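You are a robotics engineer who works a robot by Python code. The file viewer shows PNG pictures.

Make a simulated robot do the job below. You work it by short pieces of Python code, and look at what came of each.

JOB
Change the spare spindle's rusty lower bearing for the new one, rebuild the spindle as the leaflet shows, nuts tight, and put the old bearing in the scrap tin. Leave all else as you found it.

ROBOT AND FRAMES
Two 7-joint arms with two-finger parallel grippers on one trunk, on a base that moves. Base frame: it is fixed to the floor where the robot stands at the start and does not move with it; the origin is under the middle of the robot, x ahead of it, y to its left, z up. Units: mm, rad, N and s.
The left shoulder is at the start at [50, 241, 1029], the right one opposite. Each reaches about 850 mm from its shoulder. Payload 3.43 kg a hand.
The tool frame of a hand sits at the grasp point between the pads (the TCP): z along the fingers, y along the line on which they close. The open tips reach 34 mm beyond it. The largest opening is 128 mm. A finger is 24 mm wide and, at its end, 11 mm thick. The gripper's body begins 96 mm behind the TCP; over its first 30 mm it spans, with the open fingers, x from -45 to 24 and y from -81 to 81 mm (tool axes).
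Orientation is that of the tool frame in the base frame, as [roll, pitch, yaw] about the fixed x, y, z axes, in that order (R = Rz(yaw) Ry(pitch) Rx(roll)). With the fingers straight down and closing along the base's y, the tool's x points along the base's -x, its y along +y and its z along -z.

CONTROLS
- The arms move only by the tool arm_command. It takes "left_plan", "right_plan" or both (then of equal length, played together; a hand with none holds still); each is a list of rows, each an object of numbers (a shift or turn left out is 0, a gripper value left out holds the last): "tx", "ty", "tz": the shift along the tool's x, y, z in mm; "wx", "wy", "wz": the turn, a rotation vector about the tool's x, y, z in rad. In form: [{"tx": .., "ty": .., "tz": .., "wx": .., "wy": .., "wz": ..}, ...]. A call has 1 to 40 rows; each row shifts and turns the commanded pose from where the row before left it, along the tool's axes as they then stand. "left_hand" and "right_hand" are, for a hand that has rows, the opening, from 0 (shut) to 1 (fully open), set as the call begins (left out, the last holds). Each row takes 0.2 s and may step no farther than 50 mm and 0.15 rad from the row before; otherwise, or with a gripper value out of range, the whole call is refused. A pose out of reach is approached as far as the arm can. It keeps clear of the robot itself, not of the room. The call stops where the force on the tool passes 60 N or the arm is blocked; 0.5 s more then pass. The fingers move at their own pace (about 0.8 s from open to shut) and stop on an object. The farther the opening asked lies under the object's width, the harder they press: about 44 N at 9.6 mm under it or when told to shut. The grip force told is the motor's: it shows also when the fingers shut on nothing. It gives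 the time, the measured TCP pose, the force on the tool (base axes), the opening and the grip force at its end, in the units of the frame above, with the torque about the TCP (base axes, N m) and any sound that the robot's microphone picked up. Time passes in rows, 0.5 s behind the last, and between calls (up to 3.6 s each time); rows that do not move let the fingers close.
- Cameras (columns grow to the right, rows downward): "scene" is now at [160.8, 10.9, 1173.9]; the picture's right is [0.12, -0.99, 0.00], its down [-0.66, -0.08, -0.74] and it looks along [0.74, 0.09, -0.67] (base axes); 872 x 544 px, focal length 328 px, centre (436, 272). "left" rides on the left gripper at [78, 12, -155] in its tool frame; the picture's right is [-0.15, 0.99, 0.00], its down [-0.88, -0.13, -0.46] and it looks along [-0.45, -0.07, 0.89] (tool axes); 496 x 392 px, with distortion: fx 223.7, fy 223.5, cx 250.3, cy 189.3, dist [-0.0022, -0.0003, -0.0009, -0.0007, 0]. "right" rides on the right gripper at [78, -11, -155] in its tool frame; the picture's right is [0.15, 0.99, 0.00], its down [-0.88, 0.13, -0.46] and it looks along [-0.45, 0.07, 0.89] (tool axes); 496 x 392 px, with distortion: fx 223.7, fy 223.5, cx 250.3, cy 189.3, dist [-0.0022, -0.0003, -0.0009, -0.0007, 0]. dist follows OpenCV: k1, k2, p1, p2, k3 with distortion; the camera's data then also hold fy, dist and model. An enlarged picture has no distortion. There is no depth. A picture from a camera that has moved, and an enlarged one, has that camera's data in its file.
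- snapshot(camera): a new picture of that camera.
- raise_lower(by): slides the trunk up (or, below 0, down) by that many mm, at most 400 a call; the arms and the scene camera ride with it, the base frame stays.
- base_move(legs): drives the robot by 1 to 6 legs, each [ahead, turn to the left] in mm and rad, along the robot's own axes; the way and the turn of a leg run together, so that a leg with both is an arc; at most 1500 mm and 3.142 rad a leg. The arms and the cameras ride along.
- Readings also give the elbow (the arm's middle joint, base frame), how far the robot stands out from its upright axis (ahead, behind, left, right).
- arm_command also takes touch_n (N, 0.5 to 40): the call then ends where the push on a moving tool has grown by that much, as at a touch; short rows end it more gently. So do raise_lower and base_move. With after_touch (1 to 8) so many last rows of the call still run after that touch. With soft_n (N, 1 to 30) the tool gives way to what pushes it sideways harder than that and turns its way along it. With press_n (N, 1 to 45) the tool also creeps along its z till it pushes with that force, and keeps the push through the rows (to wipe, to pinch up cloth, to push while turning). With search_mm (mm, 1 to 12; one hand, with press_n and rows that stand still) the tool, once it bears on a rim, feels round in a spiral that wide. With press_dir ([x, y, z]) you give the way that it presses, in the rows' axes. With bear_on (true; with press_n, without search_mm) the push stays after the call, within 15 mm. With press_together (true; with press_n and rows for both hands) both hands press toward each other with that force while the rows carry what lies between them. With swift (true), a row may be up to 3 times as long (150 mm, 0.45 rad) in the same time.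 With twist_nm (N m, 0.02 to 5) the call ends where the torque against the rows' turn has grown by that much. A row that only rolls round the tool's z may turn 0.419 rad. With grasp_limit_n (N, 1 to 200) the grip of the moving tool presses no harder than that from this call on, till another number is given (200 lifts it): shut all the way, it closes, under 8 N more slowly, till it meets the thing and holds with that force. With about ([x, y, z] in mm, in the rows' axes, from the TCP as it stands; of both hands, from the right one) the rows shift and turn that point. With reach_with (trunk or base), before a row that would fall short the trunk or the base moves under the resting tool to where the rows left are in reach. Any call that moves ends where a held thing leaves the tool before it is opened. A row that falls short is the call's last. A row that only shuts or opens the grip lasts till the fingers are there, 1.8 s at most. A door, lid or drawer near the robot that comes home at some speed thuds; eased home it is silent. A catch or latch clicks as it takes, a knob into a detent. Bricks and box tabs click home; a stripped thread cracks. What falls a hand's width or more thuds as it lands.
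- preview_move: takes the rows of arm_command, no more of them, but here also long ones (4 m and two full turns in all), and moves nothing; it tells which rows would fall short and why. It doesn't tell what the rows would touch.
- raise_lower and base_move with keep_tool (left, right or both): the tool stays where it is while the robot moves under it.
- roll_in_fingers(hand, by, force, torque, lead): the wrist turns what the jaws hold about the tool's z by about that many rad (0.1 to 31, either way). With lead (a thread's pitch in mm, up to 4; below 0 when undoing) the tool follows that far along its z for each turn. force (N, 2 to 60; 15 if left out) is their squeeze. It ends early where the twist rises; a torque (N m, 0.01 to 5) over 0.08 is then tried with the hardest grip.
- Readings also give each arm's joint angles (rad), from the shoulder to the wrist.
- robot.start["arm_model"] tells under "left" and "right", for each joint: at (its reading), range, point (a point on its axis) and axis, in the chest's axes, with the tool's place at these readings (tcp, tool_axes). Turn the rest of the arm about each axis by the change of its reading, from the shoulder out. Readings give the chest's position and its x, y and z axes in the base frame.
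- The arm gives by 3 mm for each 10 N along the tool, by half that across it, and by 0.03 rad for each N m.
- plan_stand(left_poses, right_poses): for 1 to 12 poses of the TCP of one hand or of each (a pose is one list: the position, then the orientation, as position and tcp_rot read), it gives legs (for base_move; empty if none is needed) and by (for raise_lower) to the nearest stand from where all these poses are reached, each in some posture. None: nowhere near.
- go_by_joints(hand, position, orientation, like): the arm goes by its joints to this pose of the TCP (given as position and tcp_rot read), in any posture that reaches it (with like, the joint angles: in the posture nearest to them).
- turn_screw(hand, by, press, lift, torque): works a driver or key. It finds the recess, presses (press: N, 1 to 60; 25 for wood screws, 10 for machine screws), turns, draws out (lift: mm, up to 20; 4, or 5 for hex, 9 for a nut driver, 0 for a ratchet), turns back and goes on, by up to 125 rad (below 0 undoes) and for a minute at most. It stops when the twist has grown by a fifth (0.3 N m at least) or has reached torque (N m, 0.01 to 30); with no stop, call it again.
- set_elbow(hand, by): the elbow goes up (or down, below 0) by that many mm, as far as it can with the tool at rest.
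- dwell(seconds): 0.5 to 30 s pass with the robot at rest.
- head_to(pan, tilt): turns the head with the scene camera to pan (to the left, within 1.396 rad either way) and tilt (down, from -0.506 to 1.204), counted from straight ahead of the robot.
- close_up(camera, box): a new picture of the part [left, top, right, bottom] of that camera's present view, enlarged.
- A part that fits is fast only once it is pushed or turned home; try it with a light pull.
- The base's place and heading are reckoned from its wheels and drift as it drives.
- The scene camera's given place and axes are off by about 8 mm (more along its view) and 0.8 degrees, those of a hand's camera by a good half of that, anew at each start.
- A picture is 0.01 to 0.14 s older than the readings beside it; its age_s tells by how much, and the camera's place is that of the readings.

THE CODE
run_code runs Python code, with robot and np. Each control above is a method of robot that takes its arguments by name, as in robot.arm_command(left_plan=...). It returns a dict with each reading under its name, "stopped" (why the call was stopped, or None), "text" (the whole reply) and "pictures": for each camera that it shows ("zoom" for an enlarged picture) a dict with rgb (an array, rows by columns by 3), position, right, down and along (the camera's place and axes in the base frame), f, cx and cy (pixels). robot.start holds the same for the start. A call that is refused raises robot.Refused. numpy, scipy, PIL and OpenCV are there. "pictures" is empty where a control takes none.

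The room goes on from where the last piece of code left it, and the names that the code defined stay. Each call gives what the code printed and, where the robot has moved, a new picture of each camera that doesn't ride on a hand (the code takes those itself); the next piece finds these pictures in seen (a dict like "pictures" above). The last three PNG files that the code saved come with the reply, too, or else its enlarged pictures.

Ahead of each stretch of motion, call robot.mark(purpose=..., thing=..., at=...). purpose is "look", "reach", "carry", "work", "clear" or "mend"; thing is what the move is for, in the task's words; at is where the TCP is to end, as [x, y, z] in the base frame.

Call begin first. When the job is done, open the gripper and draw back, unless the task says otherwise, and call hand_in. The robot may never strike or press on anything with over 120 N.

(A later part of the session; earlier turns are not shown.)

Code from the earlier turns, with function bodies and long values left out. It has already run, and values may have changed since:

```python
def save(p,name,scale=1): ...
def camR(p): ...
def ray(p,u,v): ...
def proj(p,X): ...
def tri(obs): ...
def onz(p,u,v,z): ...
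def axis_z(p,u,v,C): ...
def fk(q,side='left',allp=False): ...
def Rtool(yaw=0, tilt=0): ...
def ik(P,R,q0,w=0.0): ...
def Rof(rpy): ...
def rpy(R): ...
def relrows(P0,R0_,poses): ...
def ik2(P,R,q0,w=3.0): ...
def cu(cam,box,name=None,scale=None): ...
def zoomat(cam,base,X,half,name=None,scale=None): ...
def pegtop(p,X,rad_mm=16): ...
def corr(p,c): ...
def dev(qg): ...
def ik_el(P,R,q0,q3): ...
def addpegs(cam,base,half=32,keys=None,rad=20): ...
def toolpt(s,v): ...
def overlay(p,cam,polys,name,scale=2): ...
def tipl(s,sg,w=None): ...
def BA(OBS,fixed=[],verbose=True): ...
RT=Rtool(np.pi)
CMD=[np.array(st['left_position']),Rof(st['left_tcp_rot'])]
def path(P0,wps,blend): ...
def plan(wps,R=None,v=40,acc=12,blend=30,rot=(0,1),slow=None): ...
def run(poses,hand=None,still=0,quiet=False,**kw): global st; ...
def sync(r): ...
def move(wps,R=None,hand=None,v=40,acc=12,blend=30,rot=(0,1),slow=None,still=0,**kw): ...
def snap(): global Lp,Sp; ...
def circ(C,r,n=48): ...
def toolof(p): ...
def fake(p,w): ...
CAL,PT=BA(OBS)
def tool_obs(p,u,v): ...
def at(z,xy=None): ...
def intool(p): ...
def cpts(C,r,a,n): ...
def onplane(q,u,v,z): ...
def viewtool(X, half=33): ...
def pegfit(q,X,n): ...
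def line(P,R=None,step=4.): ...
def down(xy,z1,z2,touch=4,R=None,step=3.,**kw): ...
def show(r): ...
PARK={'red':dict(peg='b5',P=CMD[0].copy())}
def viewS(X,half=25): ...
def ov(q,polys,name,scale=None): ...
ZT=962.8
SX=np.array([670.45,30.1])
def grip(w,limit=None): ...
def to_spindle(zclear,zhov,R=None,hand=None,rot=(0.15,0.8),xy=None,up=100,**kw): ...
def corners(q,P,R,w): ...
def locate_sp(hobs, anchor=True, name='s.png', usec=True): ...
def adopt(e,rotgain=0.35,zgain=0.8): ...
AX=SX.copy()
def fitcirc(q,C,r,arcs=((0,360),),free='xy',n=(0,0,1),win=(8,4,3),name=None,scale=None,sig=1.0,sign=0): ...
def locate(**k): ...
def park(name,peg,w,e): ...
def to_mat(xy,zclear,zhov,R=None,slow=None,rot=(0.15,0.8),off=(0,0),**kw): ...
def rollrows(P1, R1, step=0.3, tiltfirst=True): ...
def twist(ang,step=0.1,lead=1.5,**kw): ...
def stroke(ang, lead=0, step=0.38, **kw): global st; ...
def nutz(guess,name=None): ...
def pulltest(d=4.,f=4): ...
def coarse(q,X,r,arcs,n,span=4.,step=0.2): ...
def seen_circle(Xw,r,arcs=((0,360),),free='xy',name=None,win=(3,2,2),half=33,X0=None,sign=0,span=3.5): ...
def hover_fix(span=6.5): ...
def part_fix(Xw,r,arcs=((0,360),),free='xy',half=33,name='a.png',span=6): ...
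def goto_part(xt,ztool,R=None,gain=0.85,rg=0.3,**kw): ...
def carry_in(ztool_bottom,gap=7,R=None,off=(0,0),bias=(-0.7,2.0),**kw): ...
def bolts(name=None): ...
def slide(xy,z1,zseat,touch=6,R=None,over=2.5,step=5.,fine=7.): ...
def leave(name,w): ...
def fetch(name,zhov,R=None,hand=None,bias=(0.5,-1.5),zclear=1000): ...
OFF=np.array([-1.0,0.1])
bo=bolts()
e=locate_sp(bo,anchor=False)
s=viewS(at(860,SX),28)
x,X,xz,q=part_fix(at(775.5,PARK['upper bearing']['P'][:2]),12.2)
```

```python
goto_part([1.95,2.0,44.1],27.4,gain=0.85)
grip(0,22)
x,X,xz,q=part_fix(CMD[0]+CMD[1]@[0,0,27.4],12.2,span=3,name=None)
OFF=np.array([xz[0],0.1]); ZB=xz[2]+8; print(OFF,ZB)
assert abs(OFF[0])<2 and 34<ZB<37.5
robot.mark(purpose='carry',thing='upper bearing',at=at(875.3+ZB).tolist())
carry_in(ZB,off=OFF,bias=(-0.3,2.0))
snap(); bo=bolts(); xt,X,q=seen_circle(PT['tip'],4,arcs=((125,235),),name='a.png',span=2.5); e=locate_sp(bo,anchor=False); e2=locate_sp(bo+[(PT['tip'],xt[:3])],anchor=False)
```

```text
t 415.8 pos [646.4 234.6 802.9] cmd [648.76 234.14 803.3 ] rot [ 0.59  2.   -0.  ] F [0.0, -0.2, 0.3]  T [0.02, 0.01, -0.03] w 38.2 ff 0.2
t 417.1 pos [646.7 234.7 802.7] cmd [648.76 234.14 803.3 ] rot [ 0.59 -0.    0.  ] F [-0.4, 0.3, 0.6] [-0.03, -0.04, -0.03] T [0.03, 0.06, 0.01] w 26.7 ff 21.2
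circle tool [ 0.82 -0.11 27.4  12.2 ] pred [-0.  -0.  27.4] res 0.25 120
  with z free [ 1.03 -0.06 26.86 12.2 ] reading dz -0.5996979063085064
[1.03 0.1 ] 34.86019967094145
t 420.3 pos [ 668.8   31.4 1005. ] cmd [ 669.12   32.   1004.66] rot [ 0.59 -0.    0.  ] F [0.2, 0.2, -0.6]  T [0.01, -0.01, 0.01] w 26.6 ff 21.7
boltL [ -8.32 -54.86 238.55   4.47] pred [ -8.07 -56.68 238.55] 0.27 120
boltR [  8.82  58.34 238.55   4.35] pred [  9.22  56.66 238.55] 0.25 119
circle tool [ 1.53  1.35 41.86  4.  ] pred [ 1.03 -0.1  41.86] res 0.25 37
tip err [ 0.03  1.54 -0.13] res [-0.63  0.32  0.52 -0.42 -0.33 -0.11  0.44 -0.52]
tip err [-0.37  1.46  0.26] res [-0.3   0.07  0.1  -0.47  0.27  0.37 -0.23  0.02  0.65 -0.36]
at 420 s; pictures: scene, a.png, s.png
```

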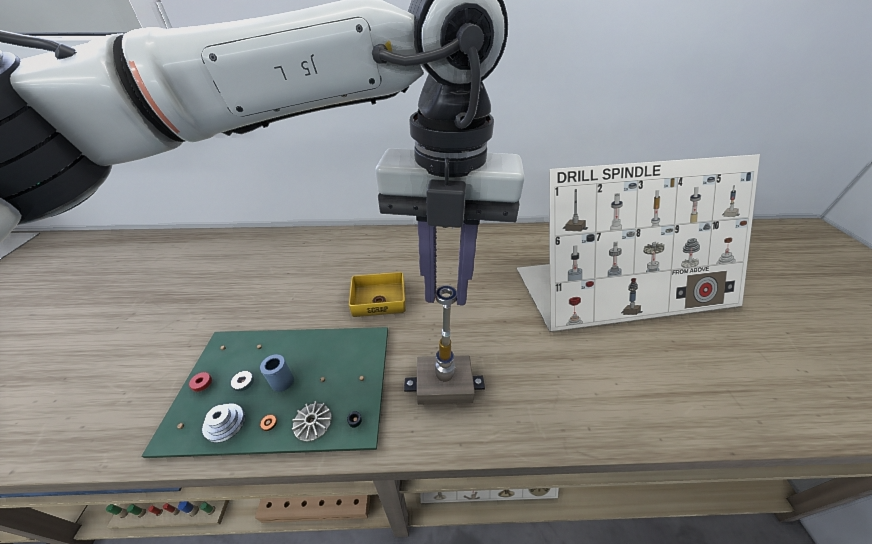

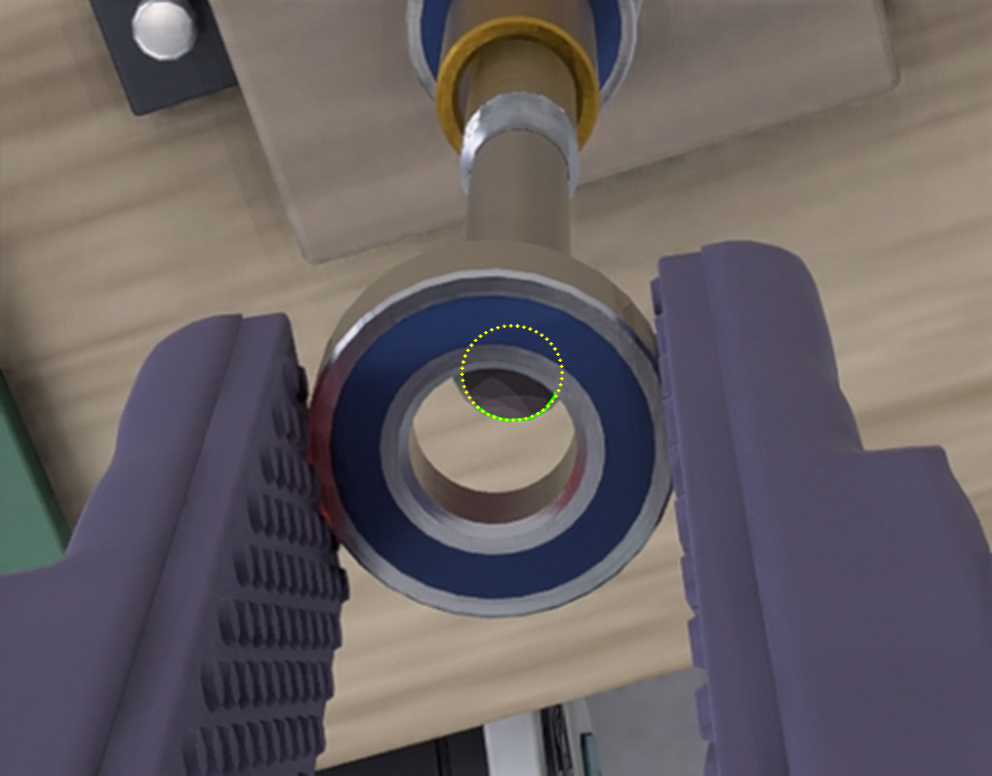

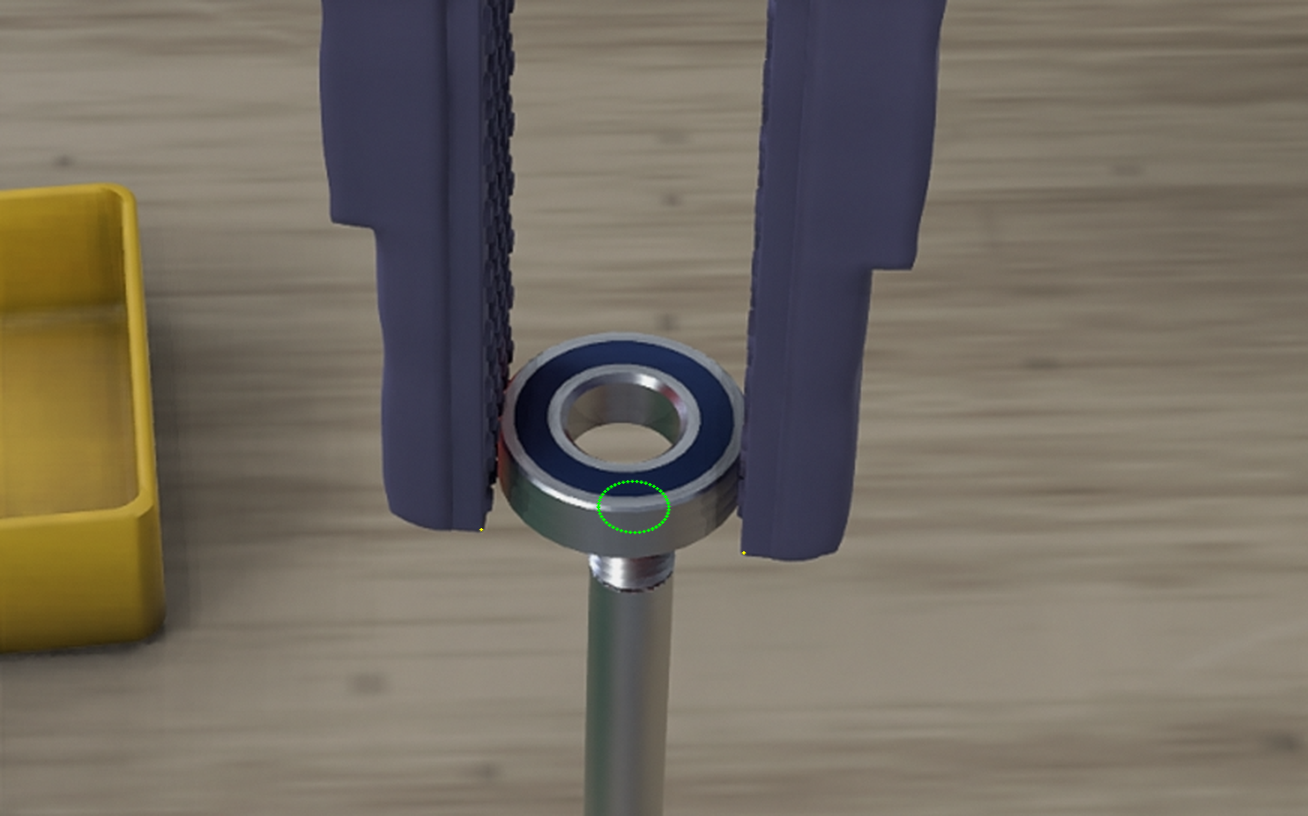

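```python
adopt(e2*0.9,0.3,0.9)
r=slide(AX-OFF,1001,875.3+ZB,touch=7)
snap(); x,X,q=seen_circle(at(0),12.2,X0=[OFF[0],0,ZB-8],arcs=((-140,140),),span=1.5,name='a.png')
s=viewS(at(870,SX),28); print(fitcirc(s,at(883.3),12.2,free='yz',arcs=((125,235),(35,70),(290,325)),win=(6,3,2),name='s.png'))
```

```text
t 425.5 pos [668.   30.7 910.4] cmd [669.42  30.   907.66] rot [ 0.59 -0.    0.  ] F [-0.6, 1.3, 6.5]  T [0.04, 0.01, 0.03] w 26.6 ff 21.1
circle tool [ 1.05 -0.07 26.86 12.2 ] pred [ 1.03  0.   26.86] res 0.01 93
(array([670.45,  30.17, 882.64,  12.2 ]), 0.24863724368396406, 61)
at 426 s; pictures: scene, a.png, s.png
```

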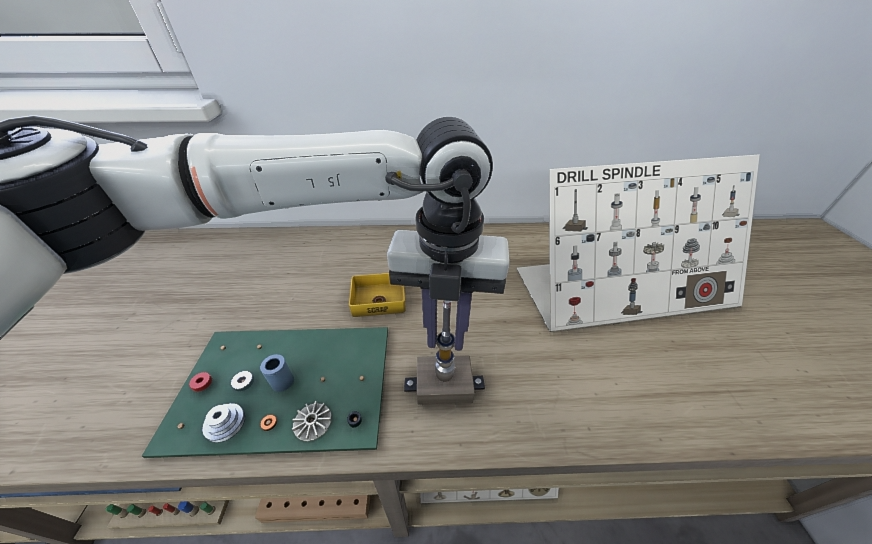

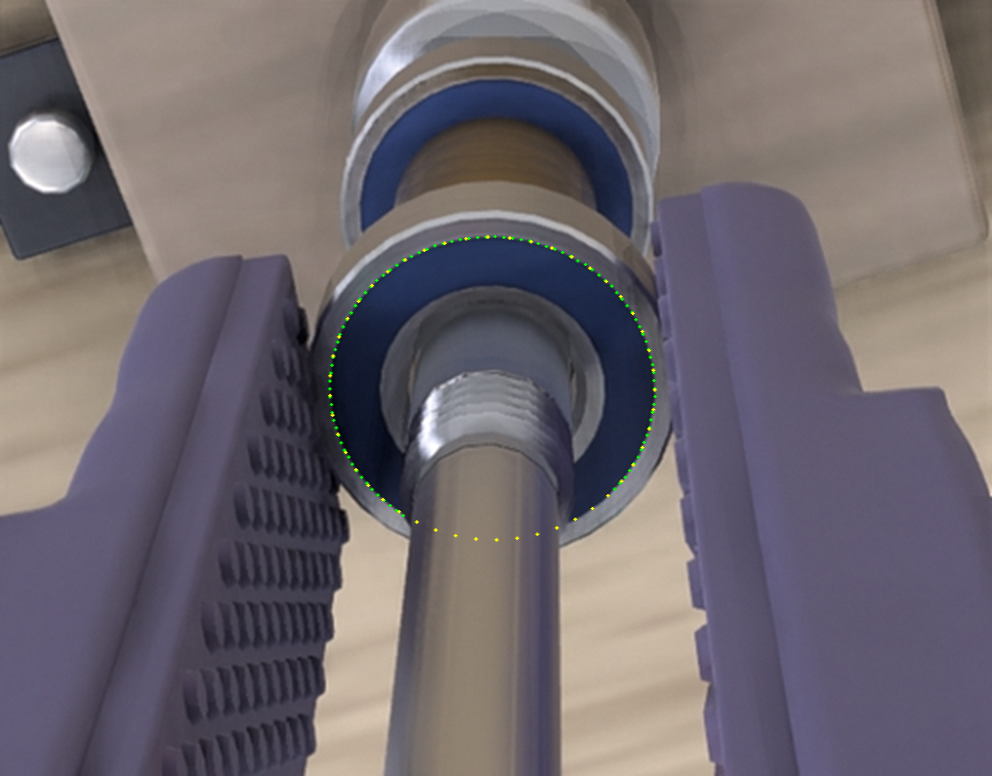

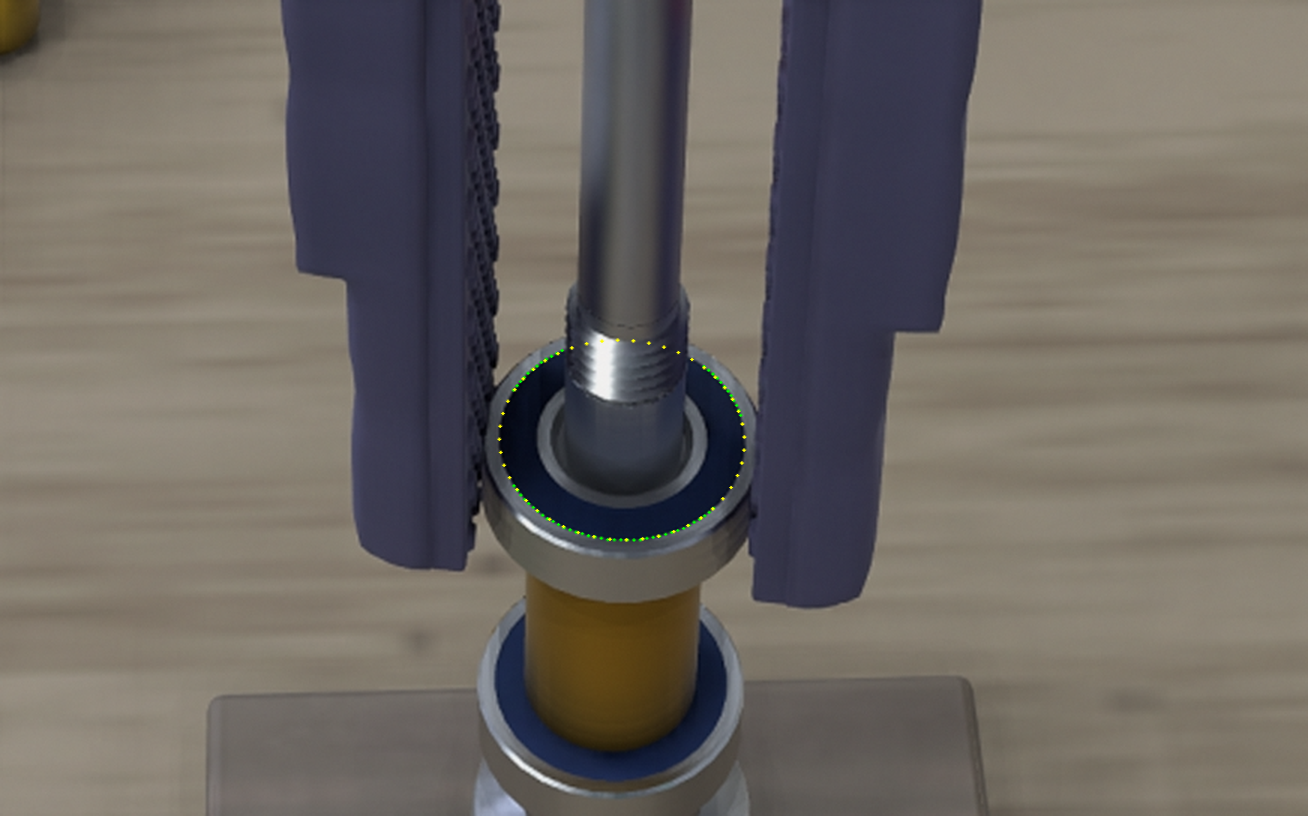

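```python
import inspect
leave('upper bearing',46)
fetch('blue housing',864,hand=48)
x,X,xz,q=part_fix(at(819.2,PARK['blue housing']['P'][:2]),18.05,half=48)
s=viewS(at(870),45); save(s,'b.png',1.5)
save(Lp,'c.png',2)
```

```text
t 426.7 pos [668.   30.7 910.4] cmd [669.42  30.   907.66] rot [ 0.59 -0.    0.  ] F [-0.5, 0.1, 0.1] [0.0, 0.73, 0.09] T [0.04, -0.01, 0.02] w 45.7 ff 0.1
t 429.8 pos [636.  300.3 863.4] cmd [637.45 298.69 864.  ] rot [-0.59  3.   -1.  ] F [-0.3, -0.3, -0.2]  T [-0.01, 0.02, 0.02] w 47.6 ff 0.1
circle tool [ 1.27  1.3  44.8  18.05] pred [ 0.   0.  44.8] res 0.57 118
  with z free [ 0.99  1.22 45.53 18.05] reading dz -0.6000000000000227
at 430 s; pictures: scene, a.png, b.png, c.png
```

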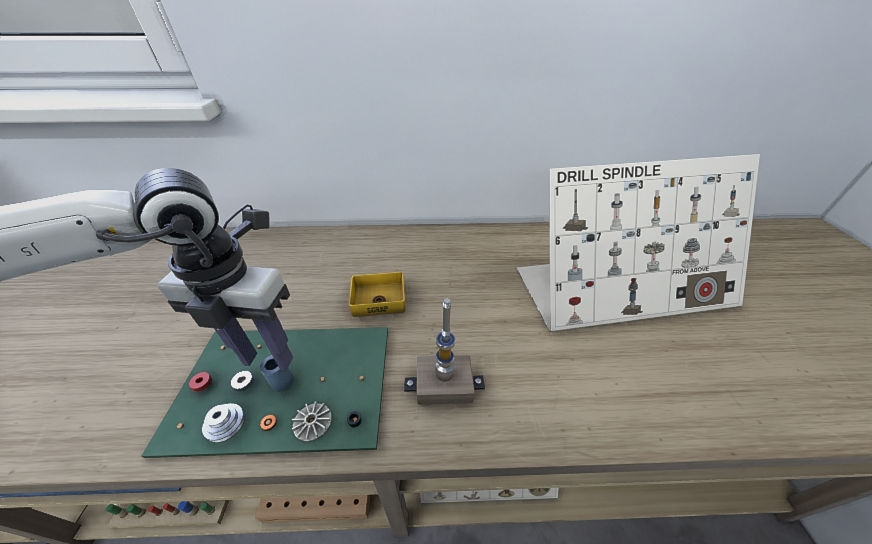

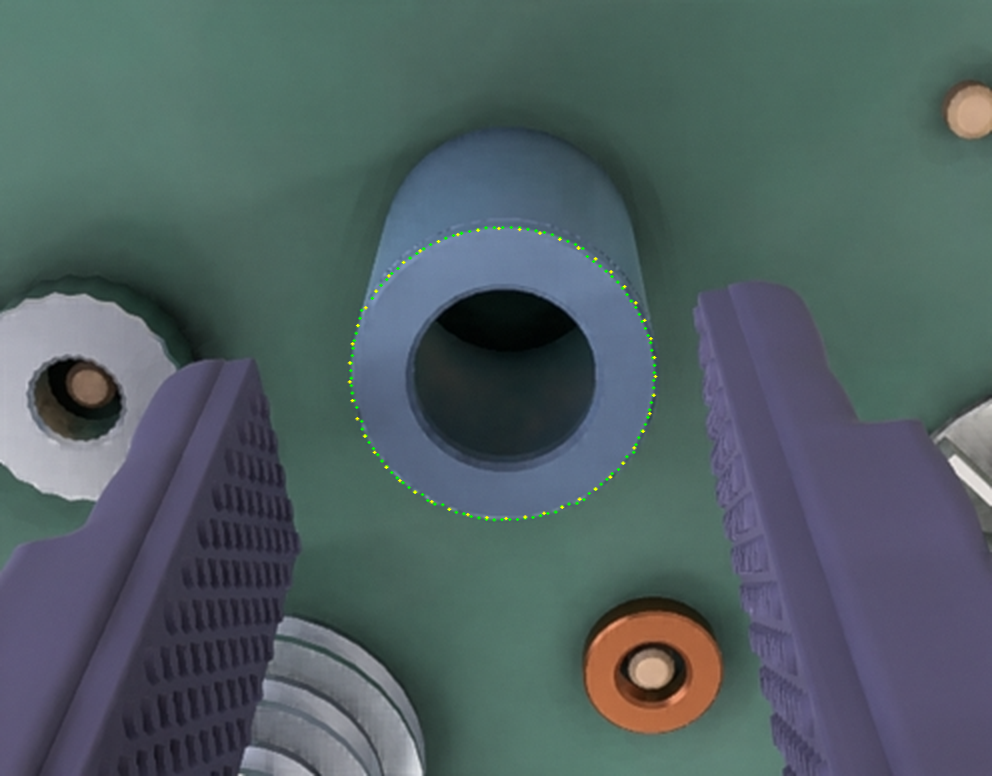

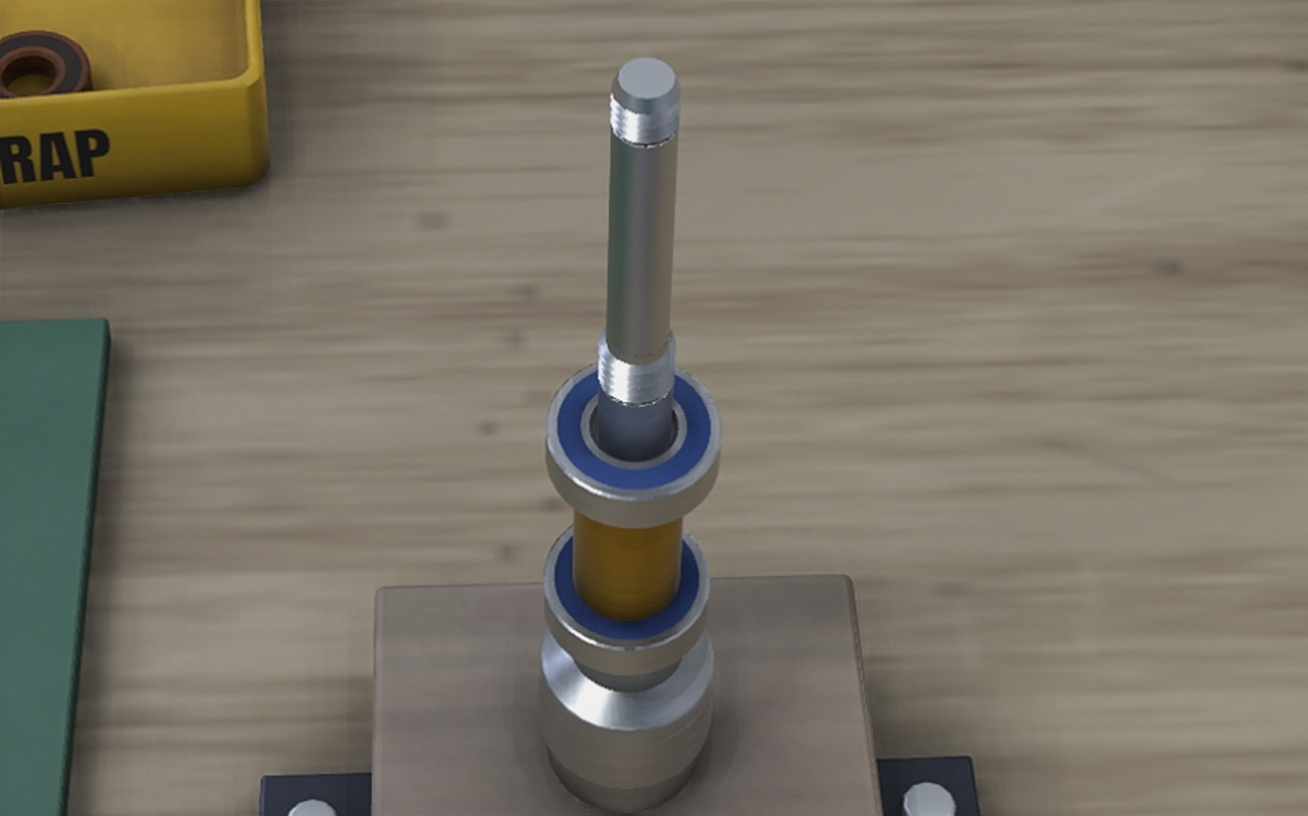

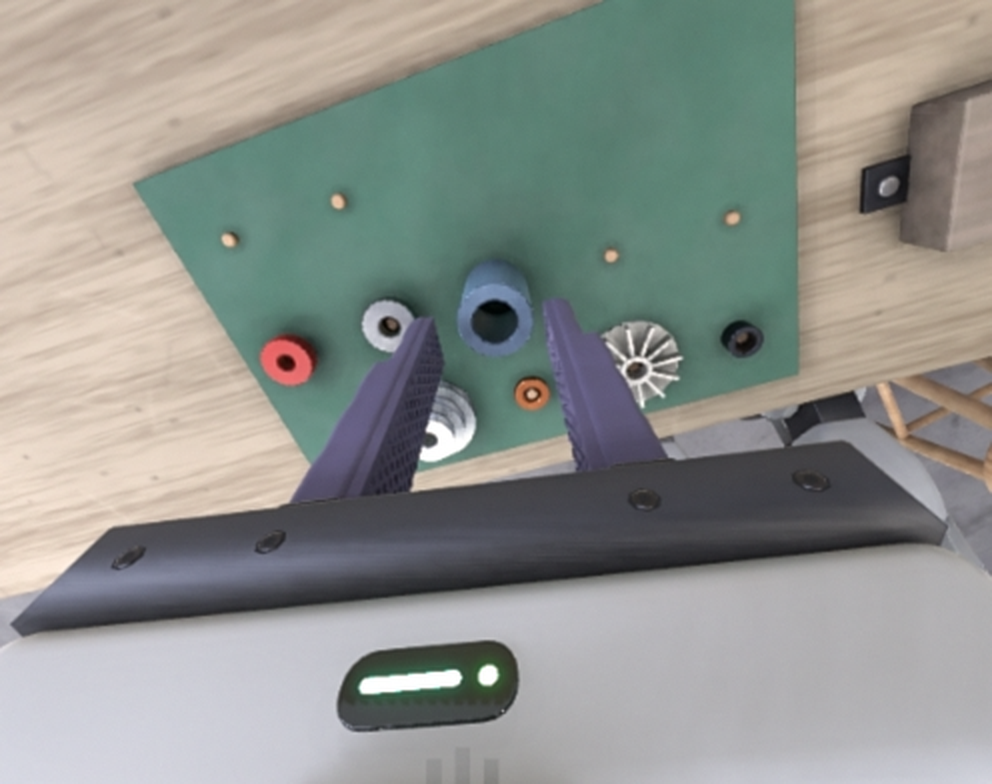

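```python
goto_part([1.15,1.27,45.0],11.5)
grip(0,22)
x,X,xz,q=part_fix(CMD[0]+CMD[1]@[0,0,11.5],18.05,arcs=((-50,50),(130,230)),half=50,span=3)
# the two bearings on the shaft, from the scene camera
s=viewS(at(862),36)
for z in (883.3,841.3):
    print(z,fitcirc(s,at(z),12.2,arcs=((40,320),) if z>850 else ((70,290),),free='xy',win=(7,3,2),name='b%d.png'%z))
```

```text
t 431.2 pos [637.  298.2 829.7] cmd [637.92 299.11 830.5 ] rot [-0.59  1.   -1.  ] F [0.8, 0.6, 0.1]  T [-0.02, -0.03, 0.01] w 47.6 ff 0.1
t 432.6 pos [637.2 297.8 831.8] cmd [637.92 299.11 830.5 ] rot [-0.59  1.    1.  ] F [0.2, -0.2, -0.7] [0.19, -0.19, 0.03] T [0.0, -0.01, 0.0] w 35.4 ff 22.9
circle tool [ 0.51 -0.29 11.5  18.05] pred [-0.  -0.  11.5] res 0.50 67
  with z free [ 0.95 -0.12 10.19 18.05] reading dz 1.3006835913017767
883.3 (array([669.93,  30.06, 883.3 ,  12.2 ]), 0.23275578431225585, 94)
841.3 (array([670.3 ,  30.39, 841.3 ,  12.2 ]), 0.2371490506536848, 74)
at 433 s; pictures: scene, a.png, b883.png, b841.png
```

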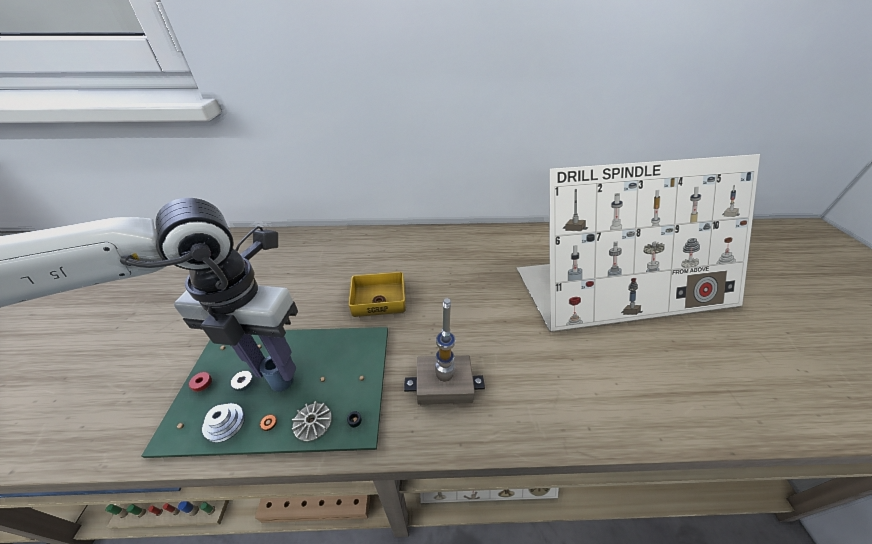

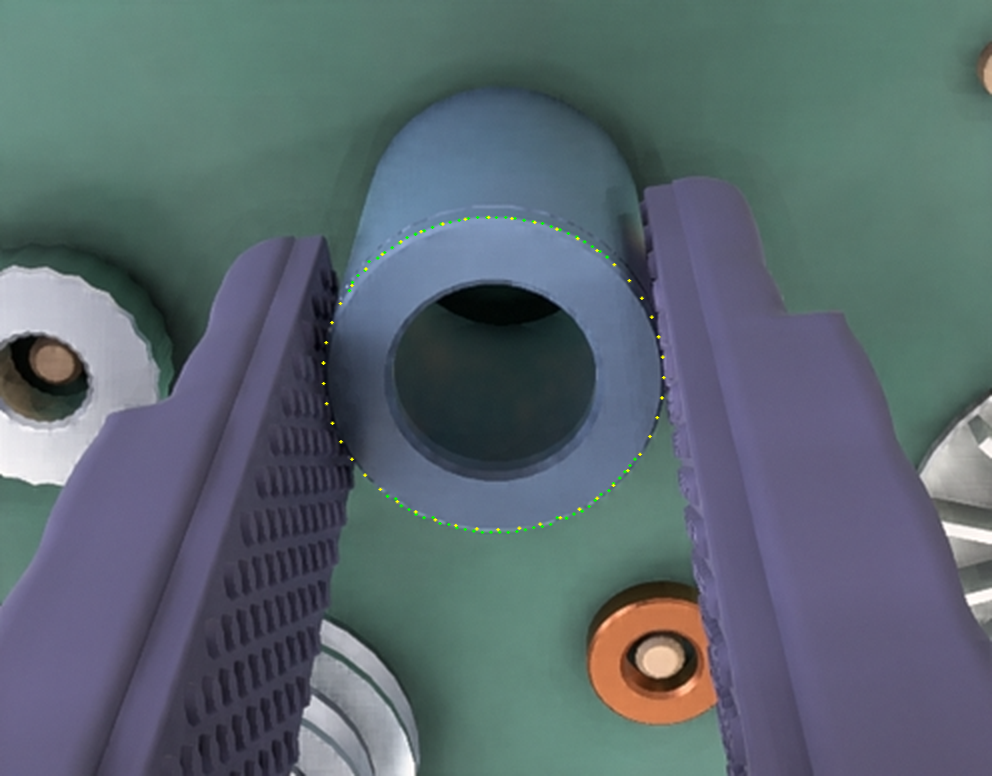

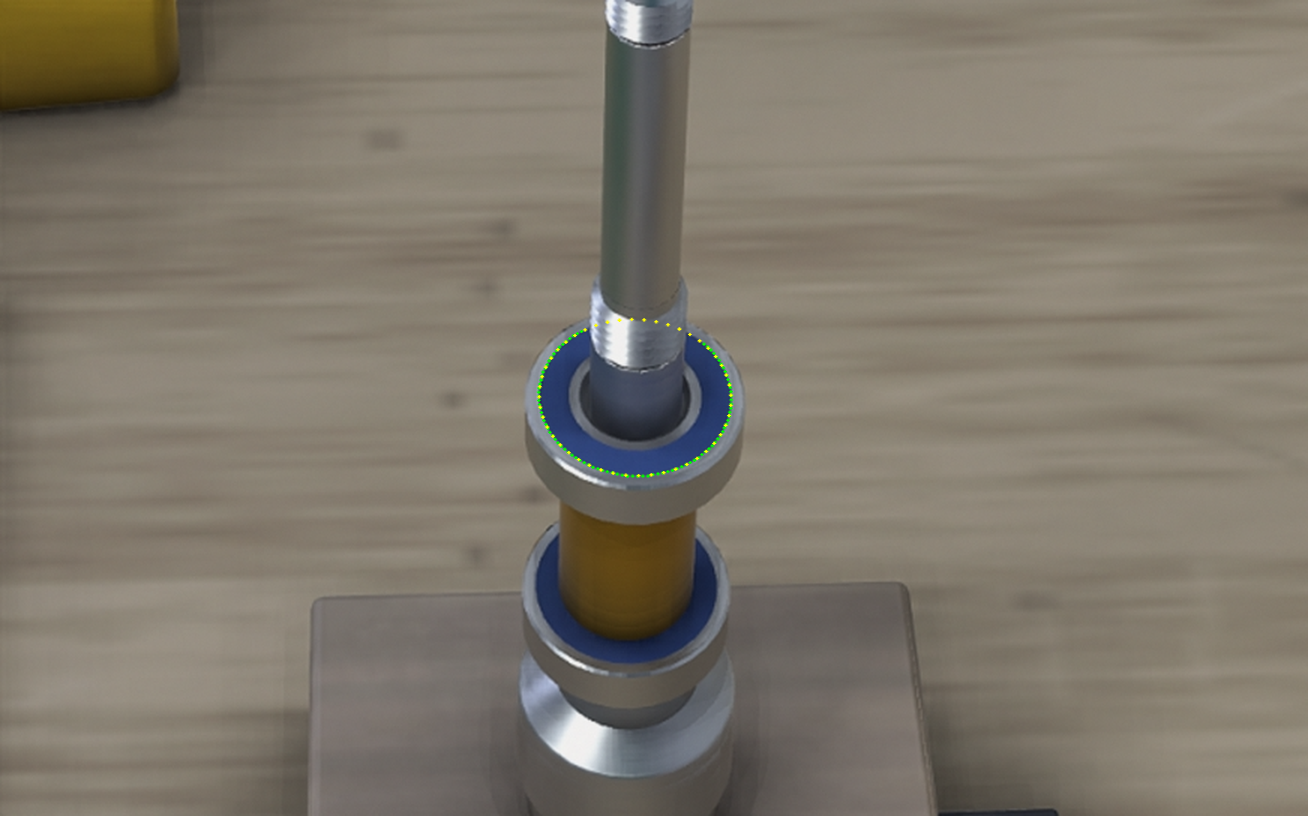

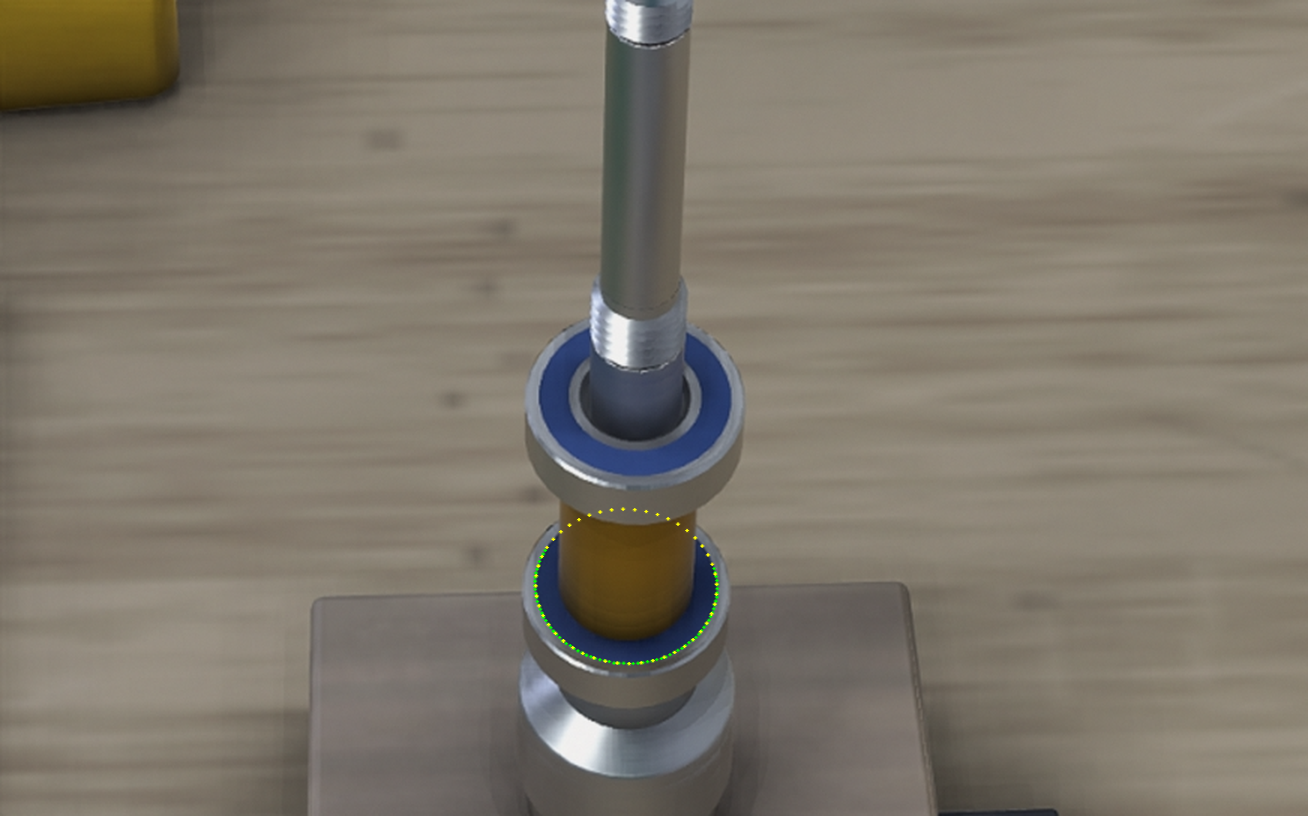

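```python
OFF=np.array([0.6,0.1]); ZB=64.
robot.mark(purpose='carry',thing='blue housing',at=at(898.5).tolist())
bias=np.array([-0.3,1.0]); ax=AX-OFF+bias
p=CMD[0][:2].copy(); d=(p-ax)/np.linalg.norm(p-ax); zc=ZT+ZB+13
w=[at(CMD[0][2]+100,p),at(zc+15,ax+d*110),at(zc+15,ax),at(956,ax)]
ps=plan(w,RT,45,12,[70,70,20],(0.15,0.6),[(0,80,16)])
print(len(ps)); 
for P_,R_ in ps: print(np.round(P_,1),end=' ')
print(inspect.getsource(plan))
```

```text
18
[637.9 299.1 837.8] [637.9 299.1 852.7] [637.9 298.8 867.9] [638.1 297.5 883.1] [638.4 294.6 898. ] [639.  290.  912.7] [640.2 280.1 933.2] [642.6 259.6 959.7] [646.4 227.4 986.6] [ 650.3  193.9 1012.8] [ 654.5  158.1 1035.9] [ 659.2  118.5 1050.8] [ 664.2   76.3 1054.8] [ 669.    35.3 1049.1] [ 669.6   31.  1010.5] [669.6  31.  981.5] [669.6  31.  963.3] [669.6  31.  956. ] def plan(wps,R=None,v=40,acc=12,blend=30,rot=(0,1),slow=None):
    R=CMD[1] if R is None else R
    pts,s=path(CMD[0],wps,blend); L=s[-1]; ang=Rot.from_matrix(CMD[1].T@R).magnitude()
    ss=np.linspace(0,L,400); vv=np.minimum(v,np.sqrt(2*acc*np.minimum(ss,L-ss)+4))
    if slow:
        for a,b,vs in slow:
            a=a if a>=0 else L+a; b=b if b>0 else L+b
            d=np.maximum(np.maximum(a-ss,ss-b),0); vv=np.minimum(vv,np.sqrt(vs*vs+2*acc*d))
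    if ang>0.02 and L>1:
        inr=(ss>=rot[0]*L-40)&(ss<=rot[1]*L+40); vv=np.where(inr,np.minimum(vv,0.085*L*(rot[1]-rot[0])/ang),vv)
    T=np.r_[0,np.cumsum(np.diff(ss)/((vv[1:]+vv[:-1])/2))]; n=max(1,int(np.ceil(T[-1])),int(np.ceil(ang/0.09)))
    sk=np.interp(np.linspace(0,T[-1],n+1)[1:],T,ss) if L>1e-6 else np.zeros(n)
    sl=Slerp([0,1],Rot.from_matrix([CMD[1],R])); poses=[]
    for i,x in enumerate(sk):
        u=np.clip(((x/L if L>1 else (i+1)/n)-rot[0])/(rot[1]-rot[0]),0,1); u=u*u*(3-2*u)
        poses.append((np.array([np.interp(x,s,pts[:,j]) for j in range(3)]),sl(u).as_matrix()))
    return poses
at 433 s; pictures: none, as the robot has not moved
```

```python
r=move(w,RT,blend=[70,70,20],v=45,rot=(0.15,0.6),slow=[(0,10,8),(-115,0,18)],still=1); CMD[0][:2]-=bias
snap(); bo=bolts(); e=locate_sp(bo,anchor=False)
x,X,q=seen_circle(CMD[0]+CMD[1]@[0.6,0,11.3],18.05,arcs=((-50,50),(130,230)),half=50,span=2,name='a.png')
x2,X2,q=seen_circle(PT['tip'],4,span=3,name='b.png')
s=viewS(at(910),45); save(s,'c.png',1.5)
```

```text
t 436.9 pos [668.8  29.9 955.2] cmd [669.55  31.   956.  ] rot [-0.59  1.   -1.  ] F [-0.5, -0.2, -1.5]  T [0.0, 0.03, 0.02] w 35.4 ff 22.5
boltL [ -9.07 -57.52 189.89   4.49] pred [ -8.49 -56.68 189.89] 0.31 119
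boltR [  8.12  56.16 189.89   4.37] pred [  8.8   56.66 189.89] 0.27 118
tip err [ 0.39 -0.67 -1.1 ] res [  0.03   0.42   0.01  -0.53 -13.14   3.72  16.75 -14.7 ]
circle tool [-0.13 -0.16 11.3  18.05] pred [ 0.6 -0.  11.3] res 0.27 35
circle tool [ 0.05 -1.12 -6.8   4.  ] pred [ 0.6 -0.1 -6.8] res 0.23 116
at 437 s; pictures: scene, a.png, b.png, c.png
```

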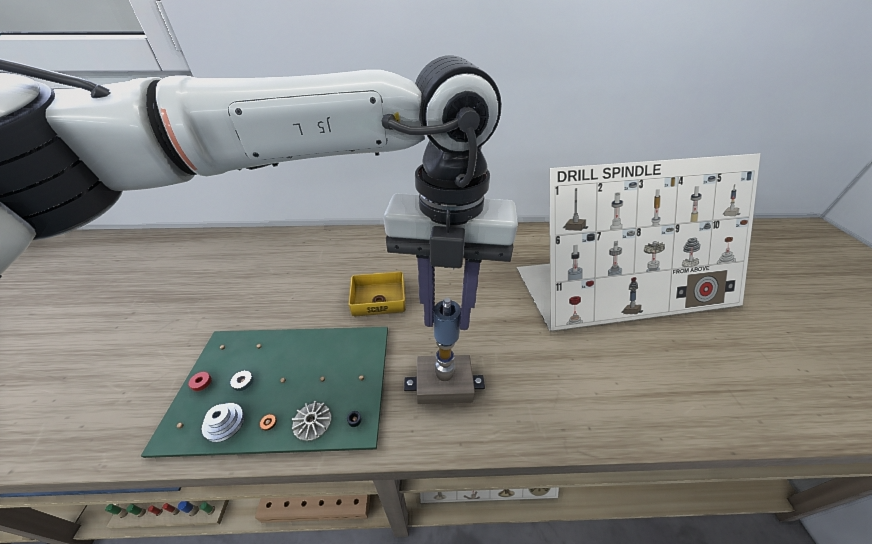

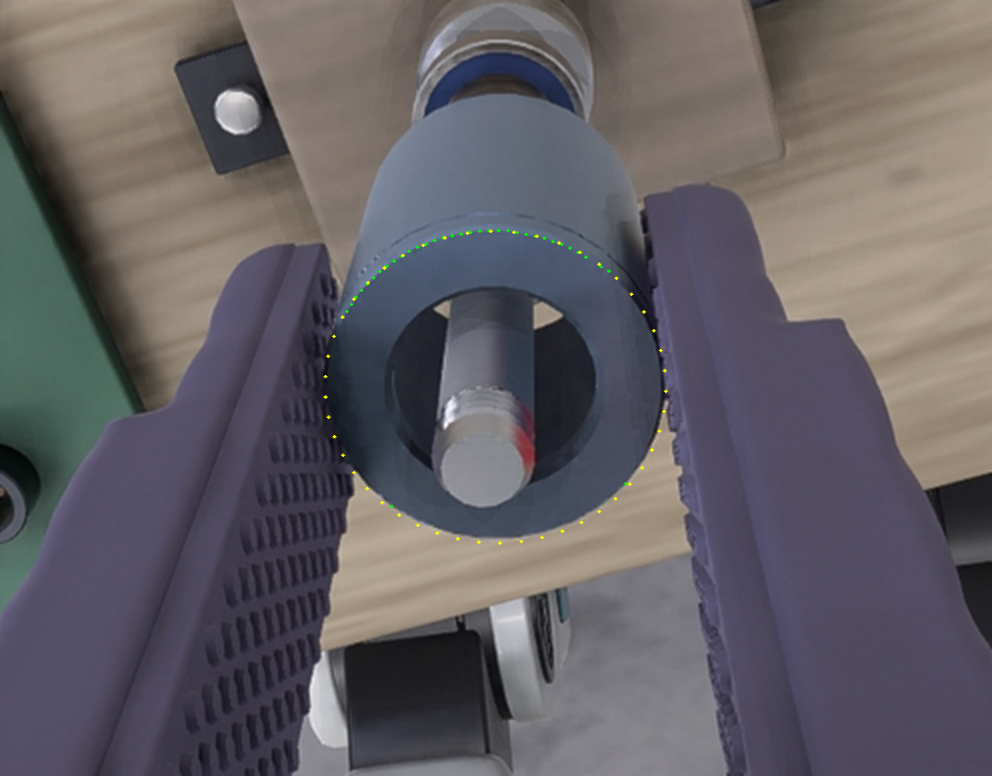

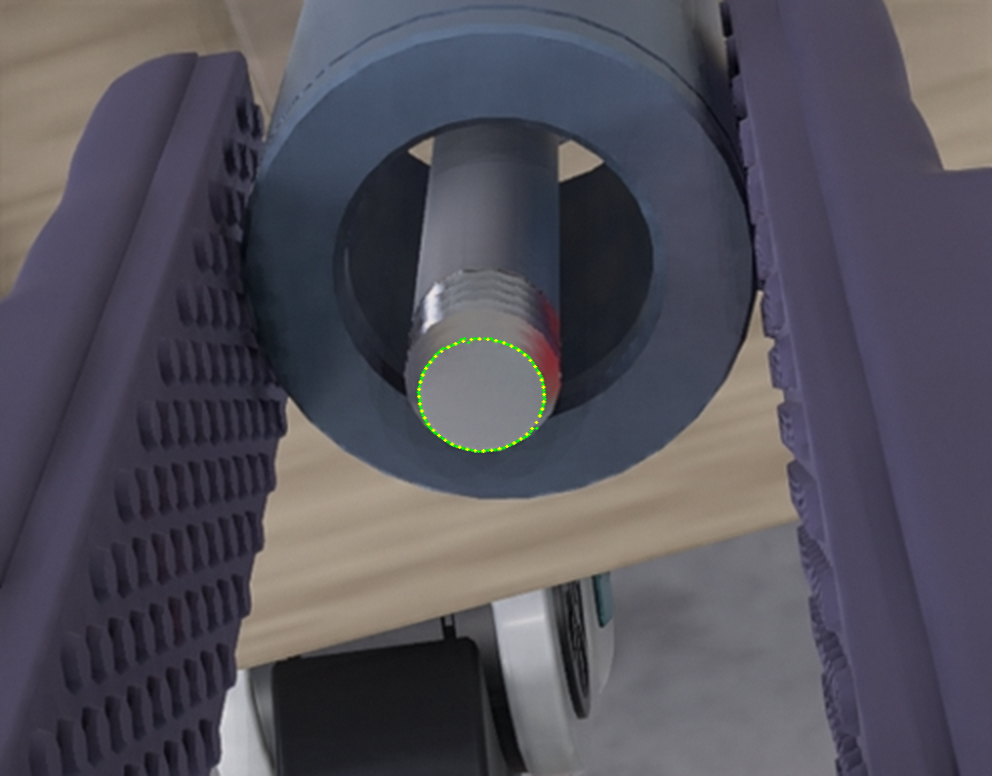

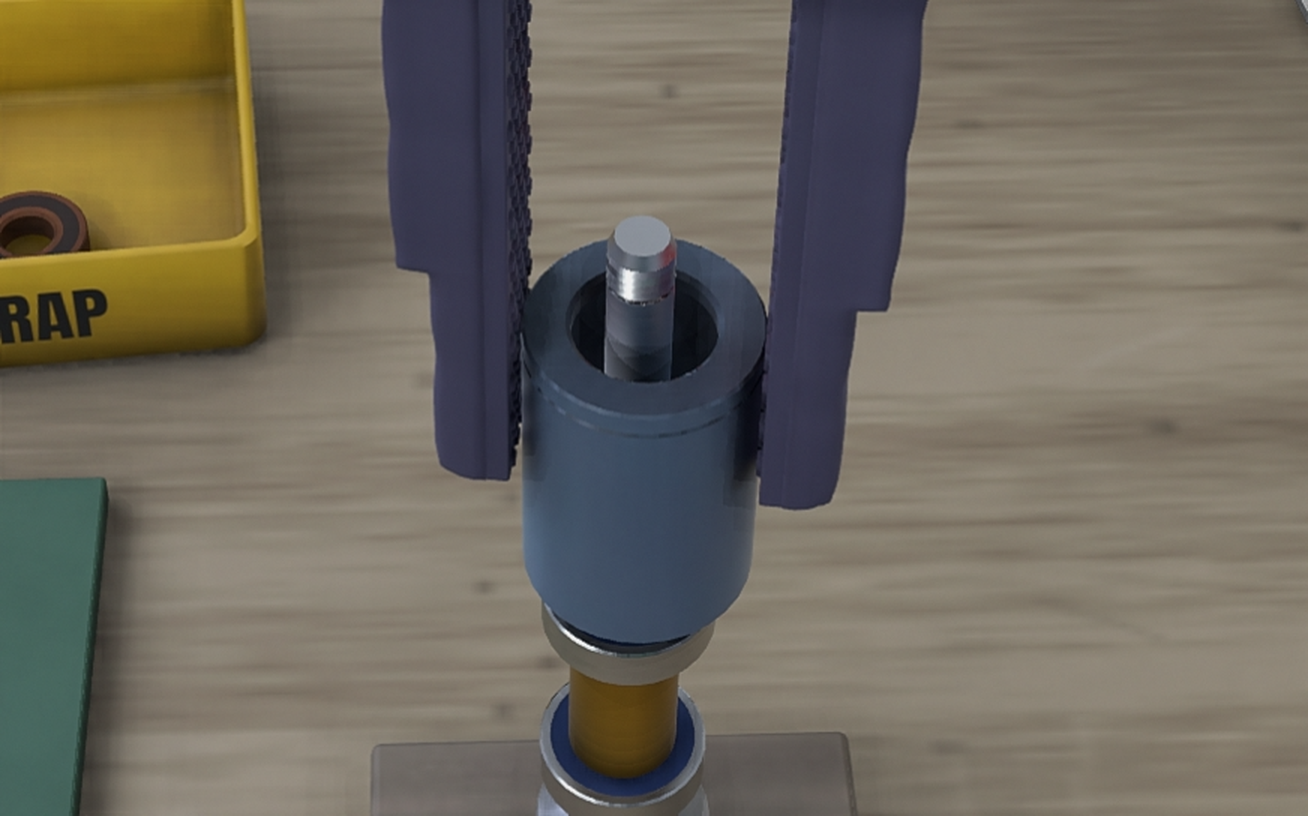

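```python
e=locate_sp(bo+[(PT['tip'],x2[:3])],anchor=False,usec=False)
# lower rim in the scene picture
s=viewS(at(900),32)
t,res,c=fitcirc(s,PT['tip'],4,free='yz',win=(7,3,2)) if False else (None,0,0)
for zz in (890.,891.,892.):
    print('scene bottom rim',fitcirc(s,at(zz),17.7,arcs=((110,250),),free='xy',win=(7,3,2),name='a.png' if zz==891 else None))
print('scene upper bearing low rim',fitcirc(s,at(875.8),13.9,arcs=((110,250),),free='xy',win=(7,3,2),name='b.png'))
q=viewtool([0,0,50],40)
for zz in (63.,64.):
    print('hand bottom rim',fitcirc(q,[0.3,0,zz],17.7,arcs=((-65,65),),free='xy',win=(7,3,2),name='c.png'))
print('hand top rim near',fitcirc(viewtool([0,0,11.3],50),[0.3,0,11.3],18.05,arcs=((130,230),),free='xy',win=(7,3,2)))
```

```text
tip err [ 0.25 -0.85 -0.81] res [ 0.16  0.07 -0.42 -0.38  0.33  0.22]
scene bottom rim (array([671.44,  29.28, 890.  ,  17.7 ]), 0.42057762032314566, 45)
scene bottom rim (array([670.7 ,  29.19, 891.  ,  17.7 ]), 0.34757523908273413, 44)
scene bottom rim (array([669.99,  29.15, 892.  ,  17.7 ]), 0.30948543918226057, 44)
scene upper bearing low rim (array([669.78,  30.15, 875.8 ,  13.9 ]), 0.23039464948216498, 46)
hand bottom rim (array([ 1.  ,  0.05, 63.  , 17.7 ]), 0.22755416578447732, 44)
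hand bottom rim (array([ 0.77, -0.03, 64.  , 17.7 ]), 0.29723179962403123, 44)
hand top rim near (array([ 0.52, -0.12, 11.3 , 18.05]), 0.020839774996431186, 34)
at 437 s; pictures: a.png, b.png, c.png
```

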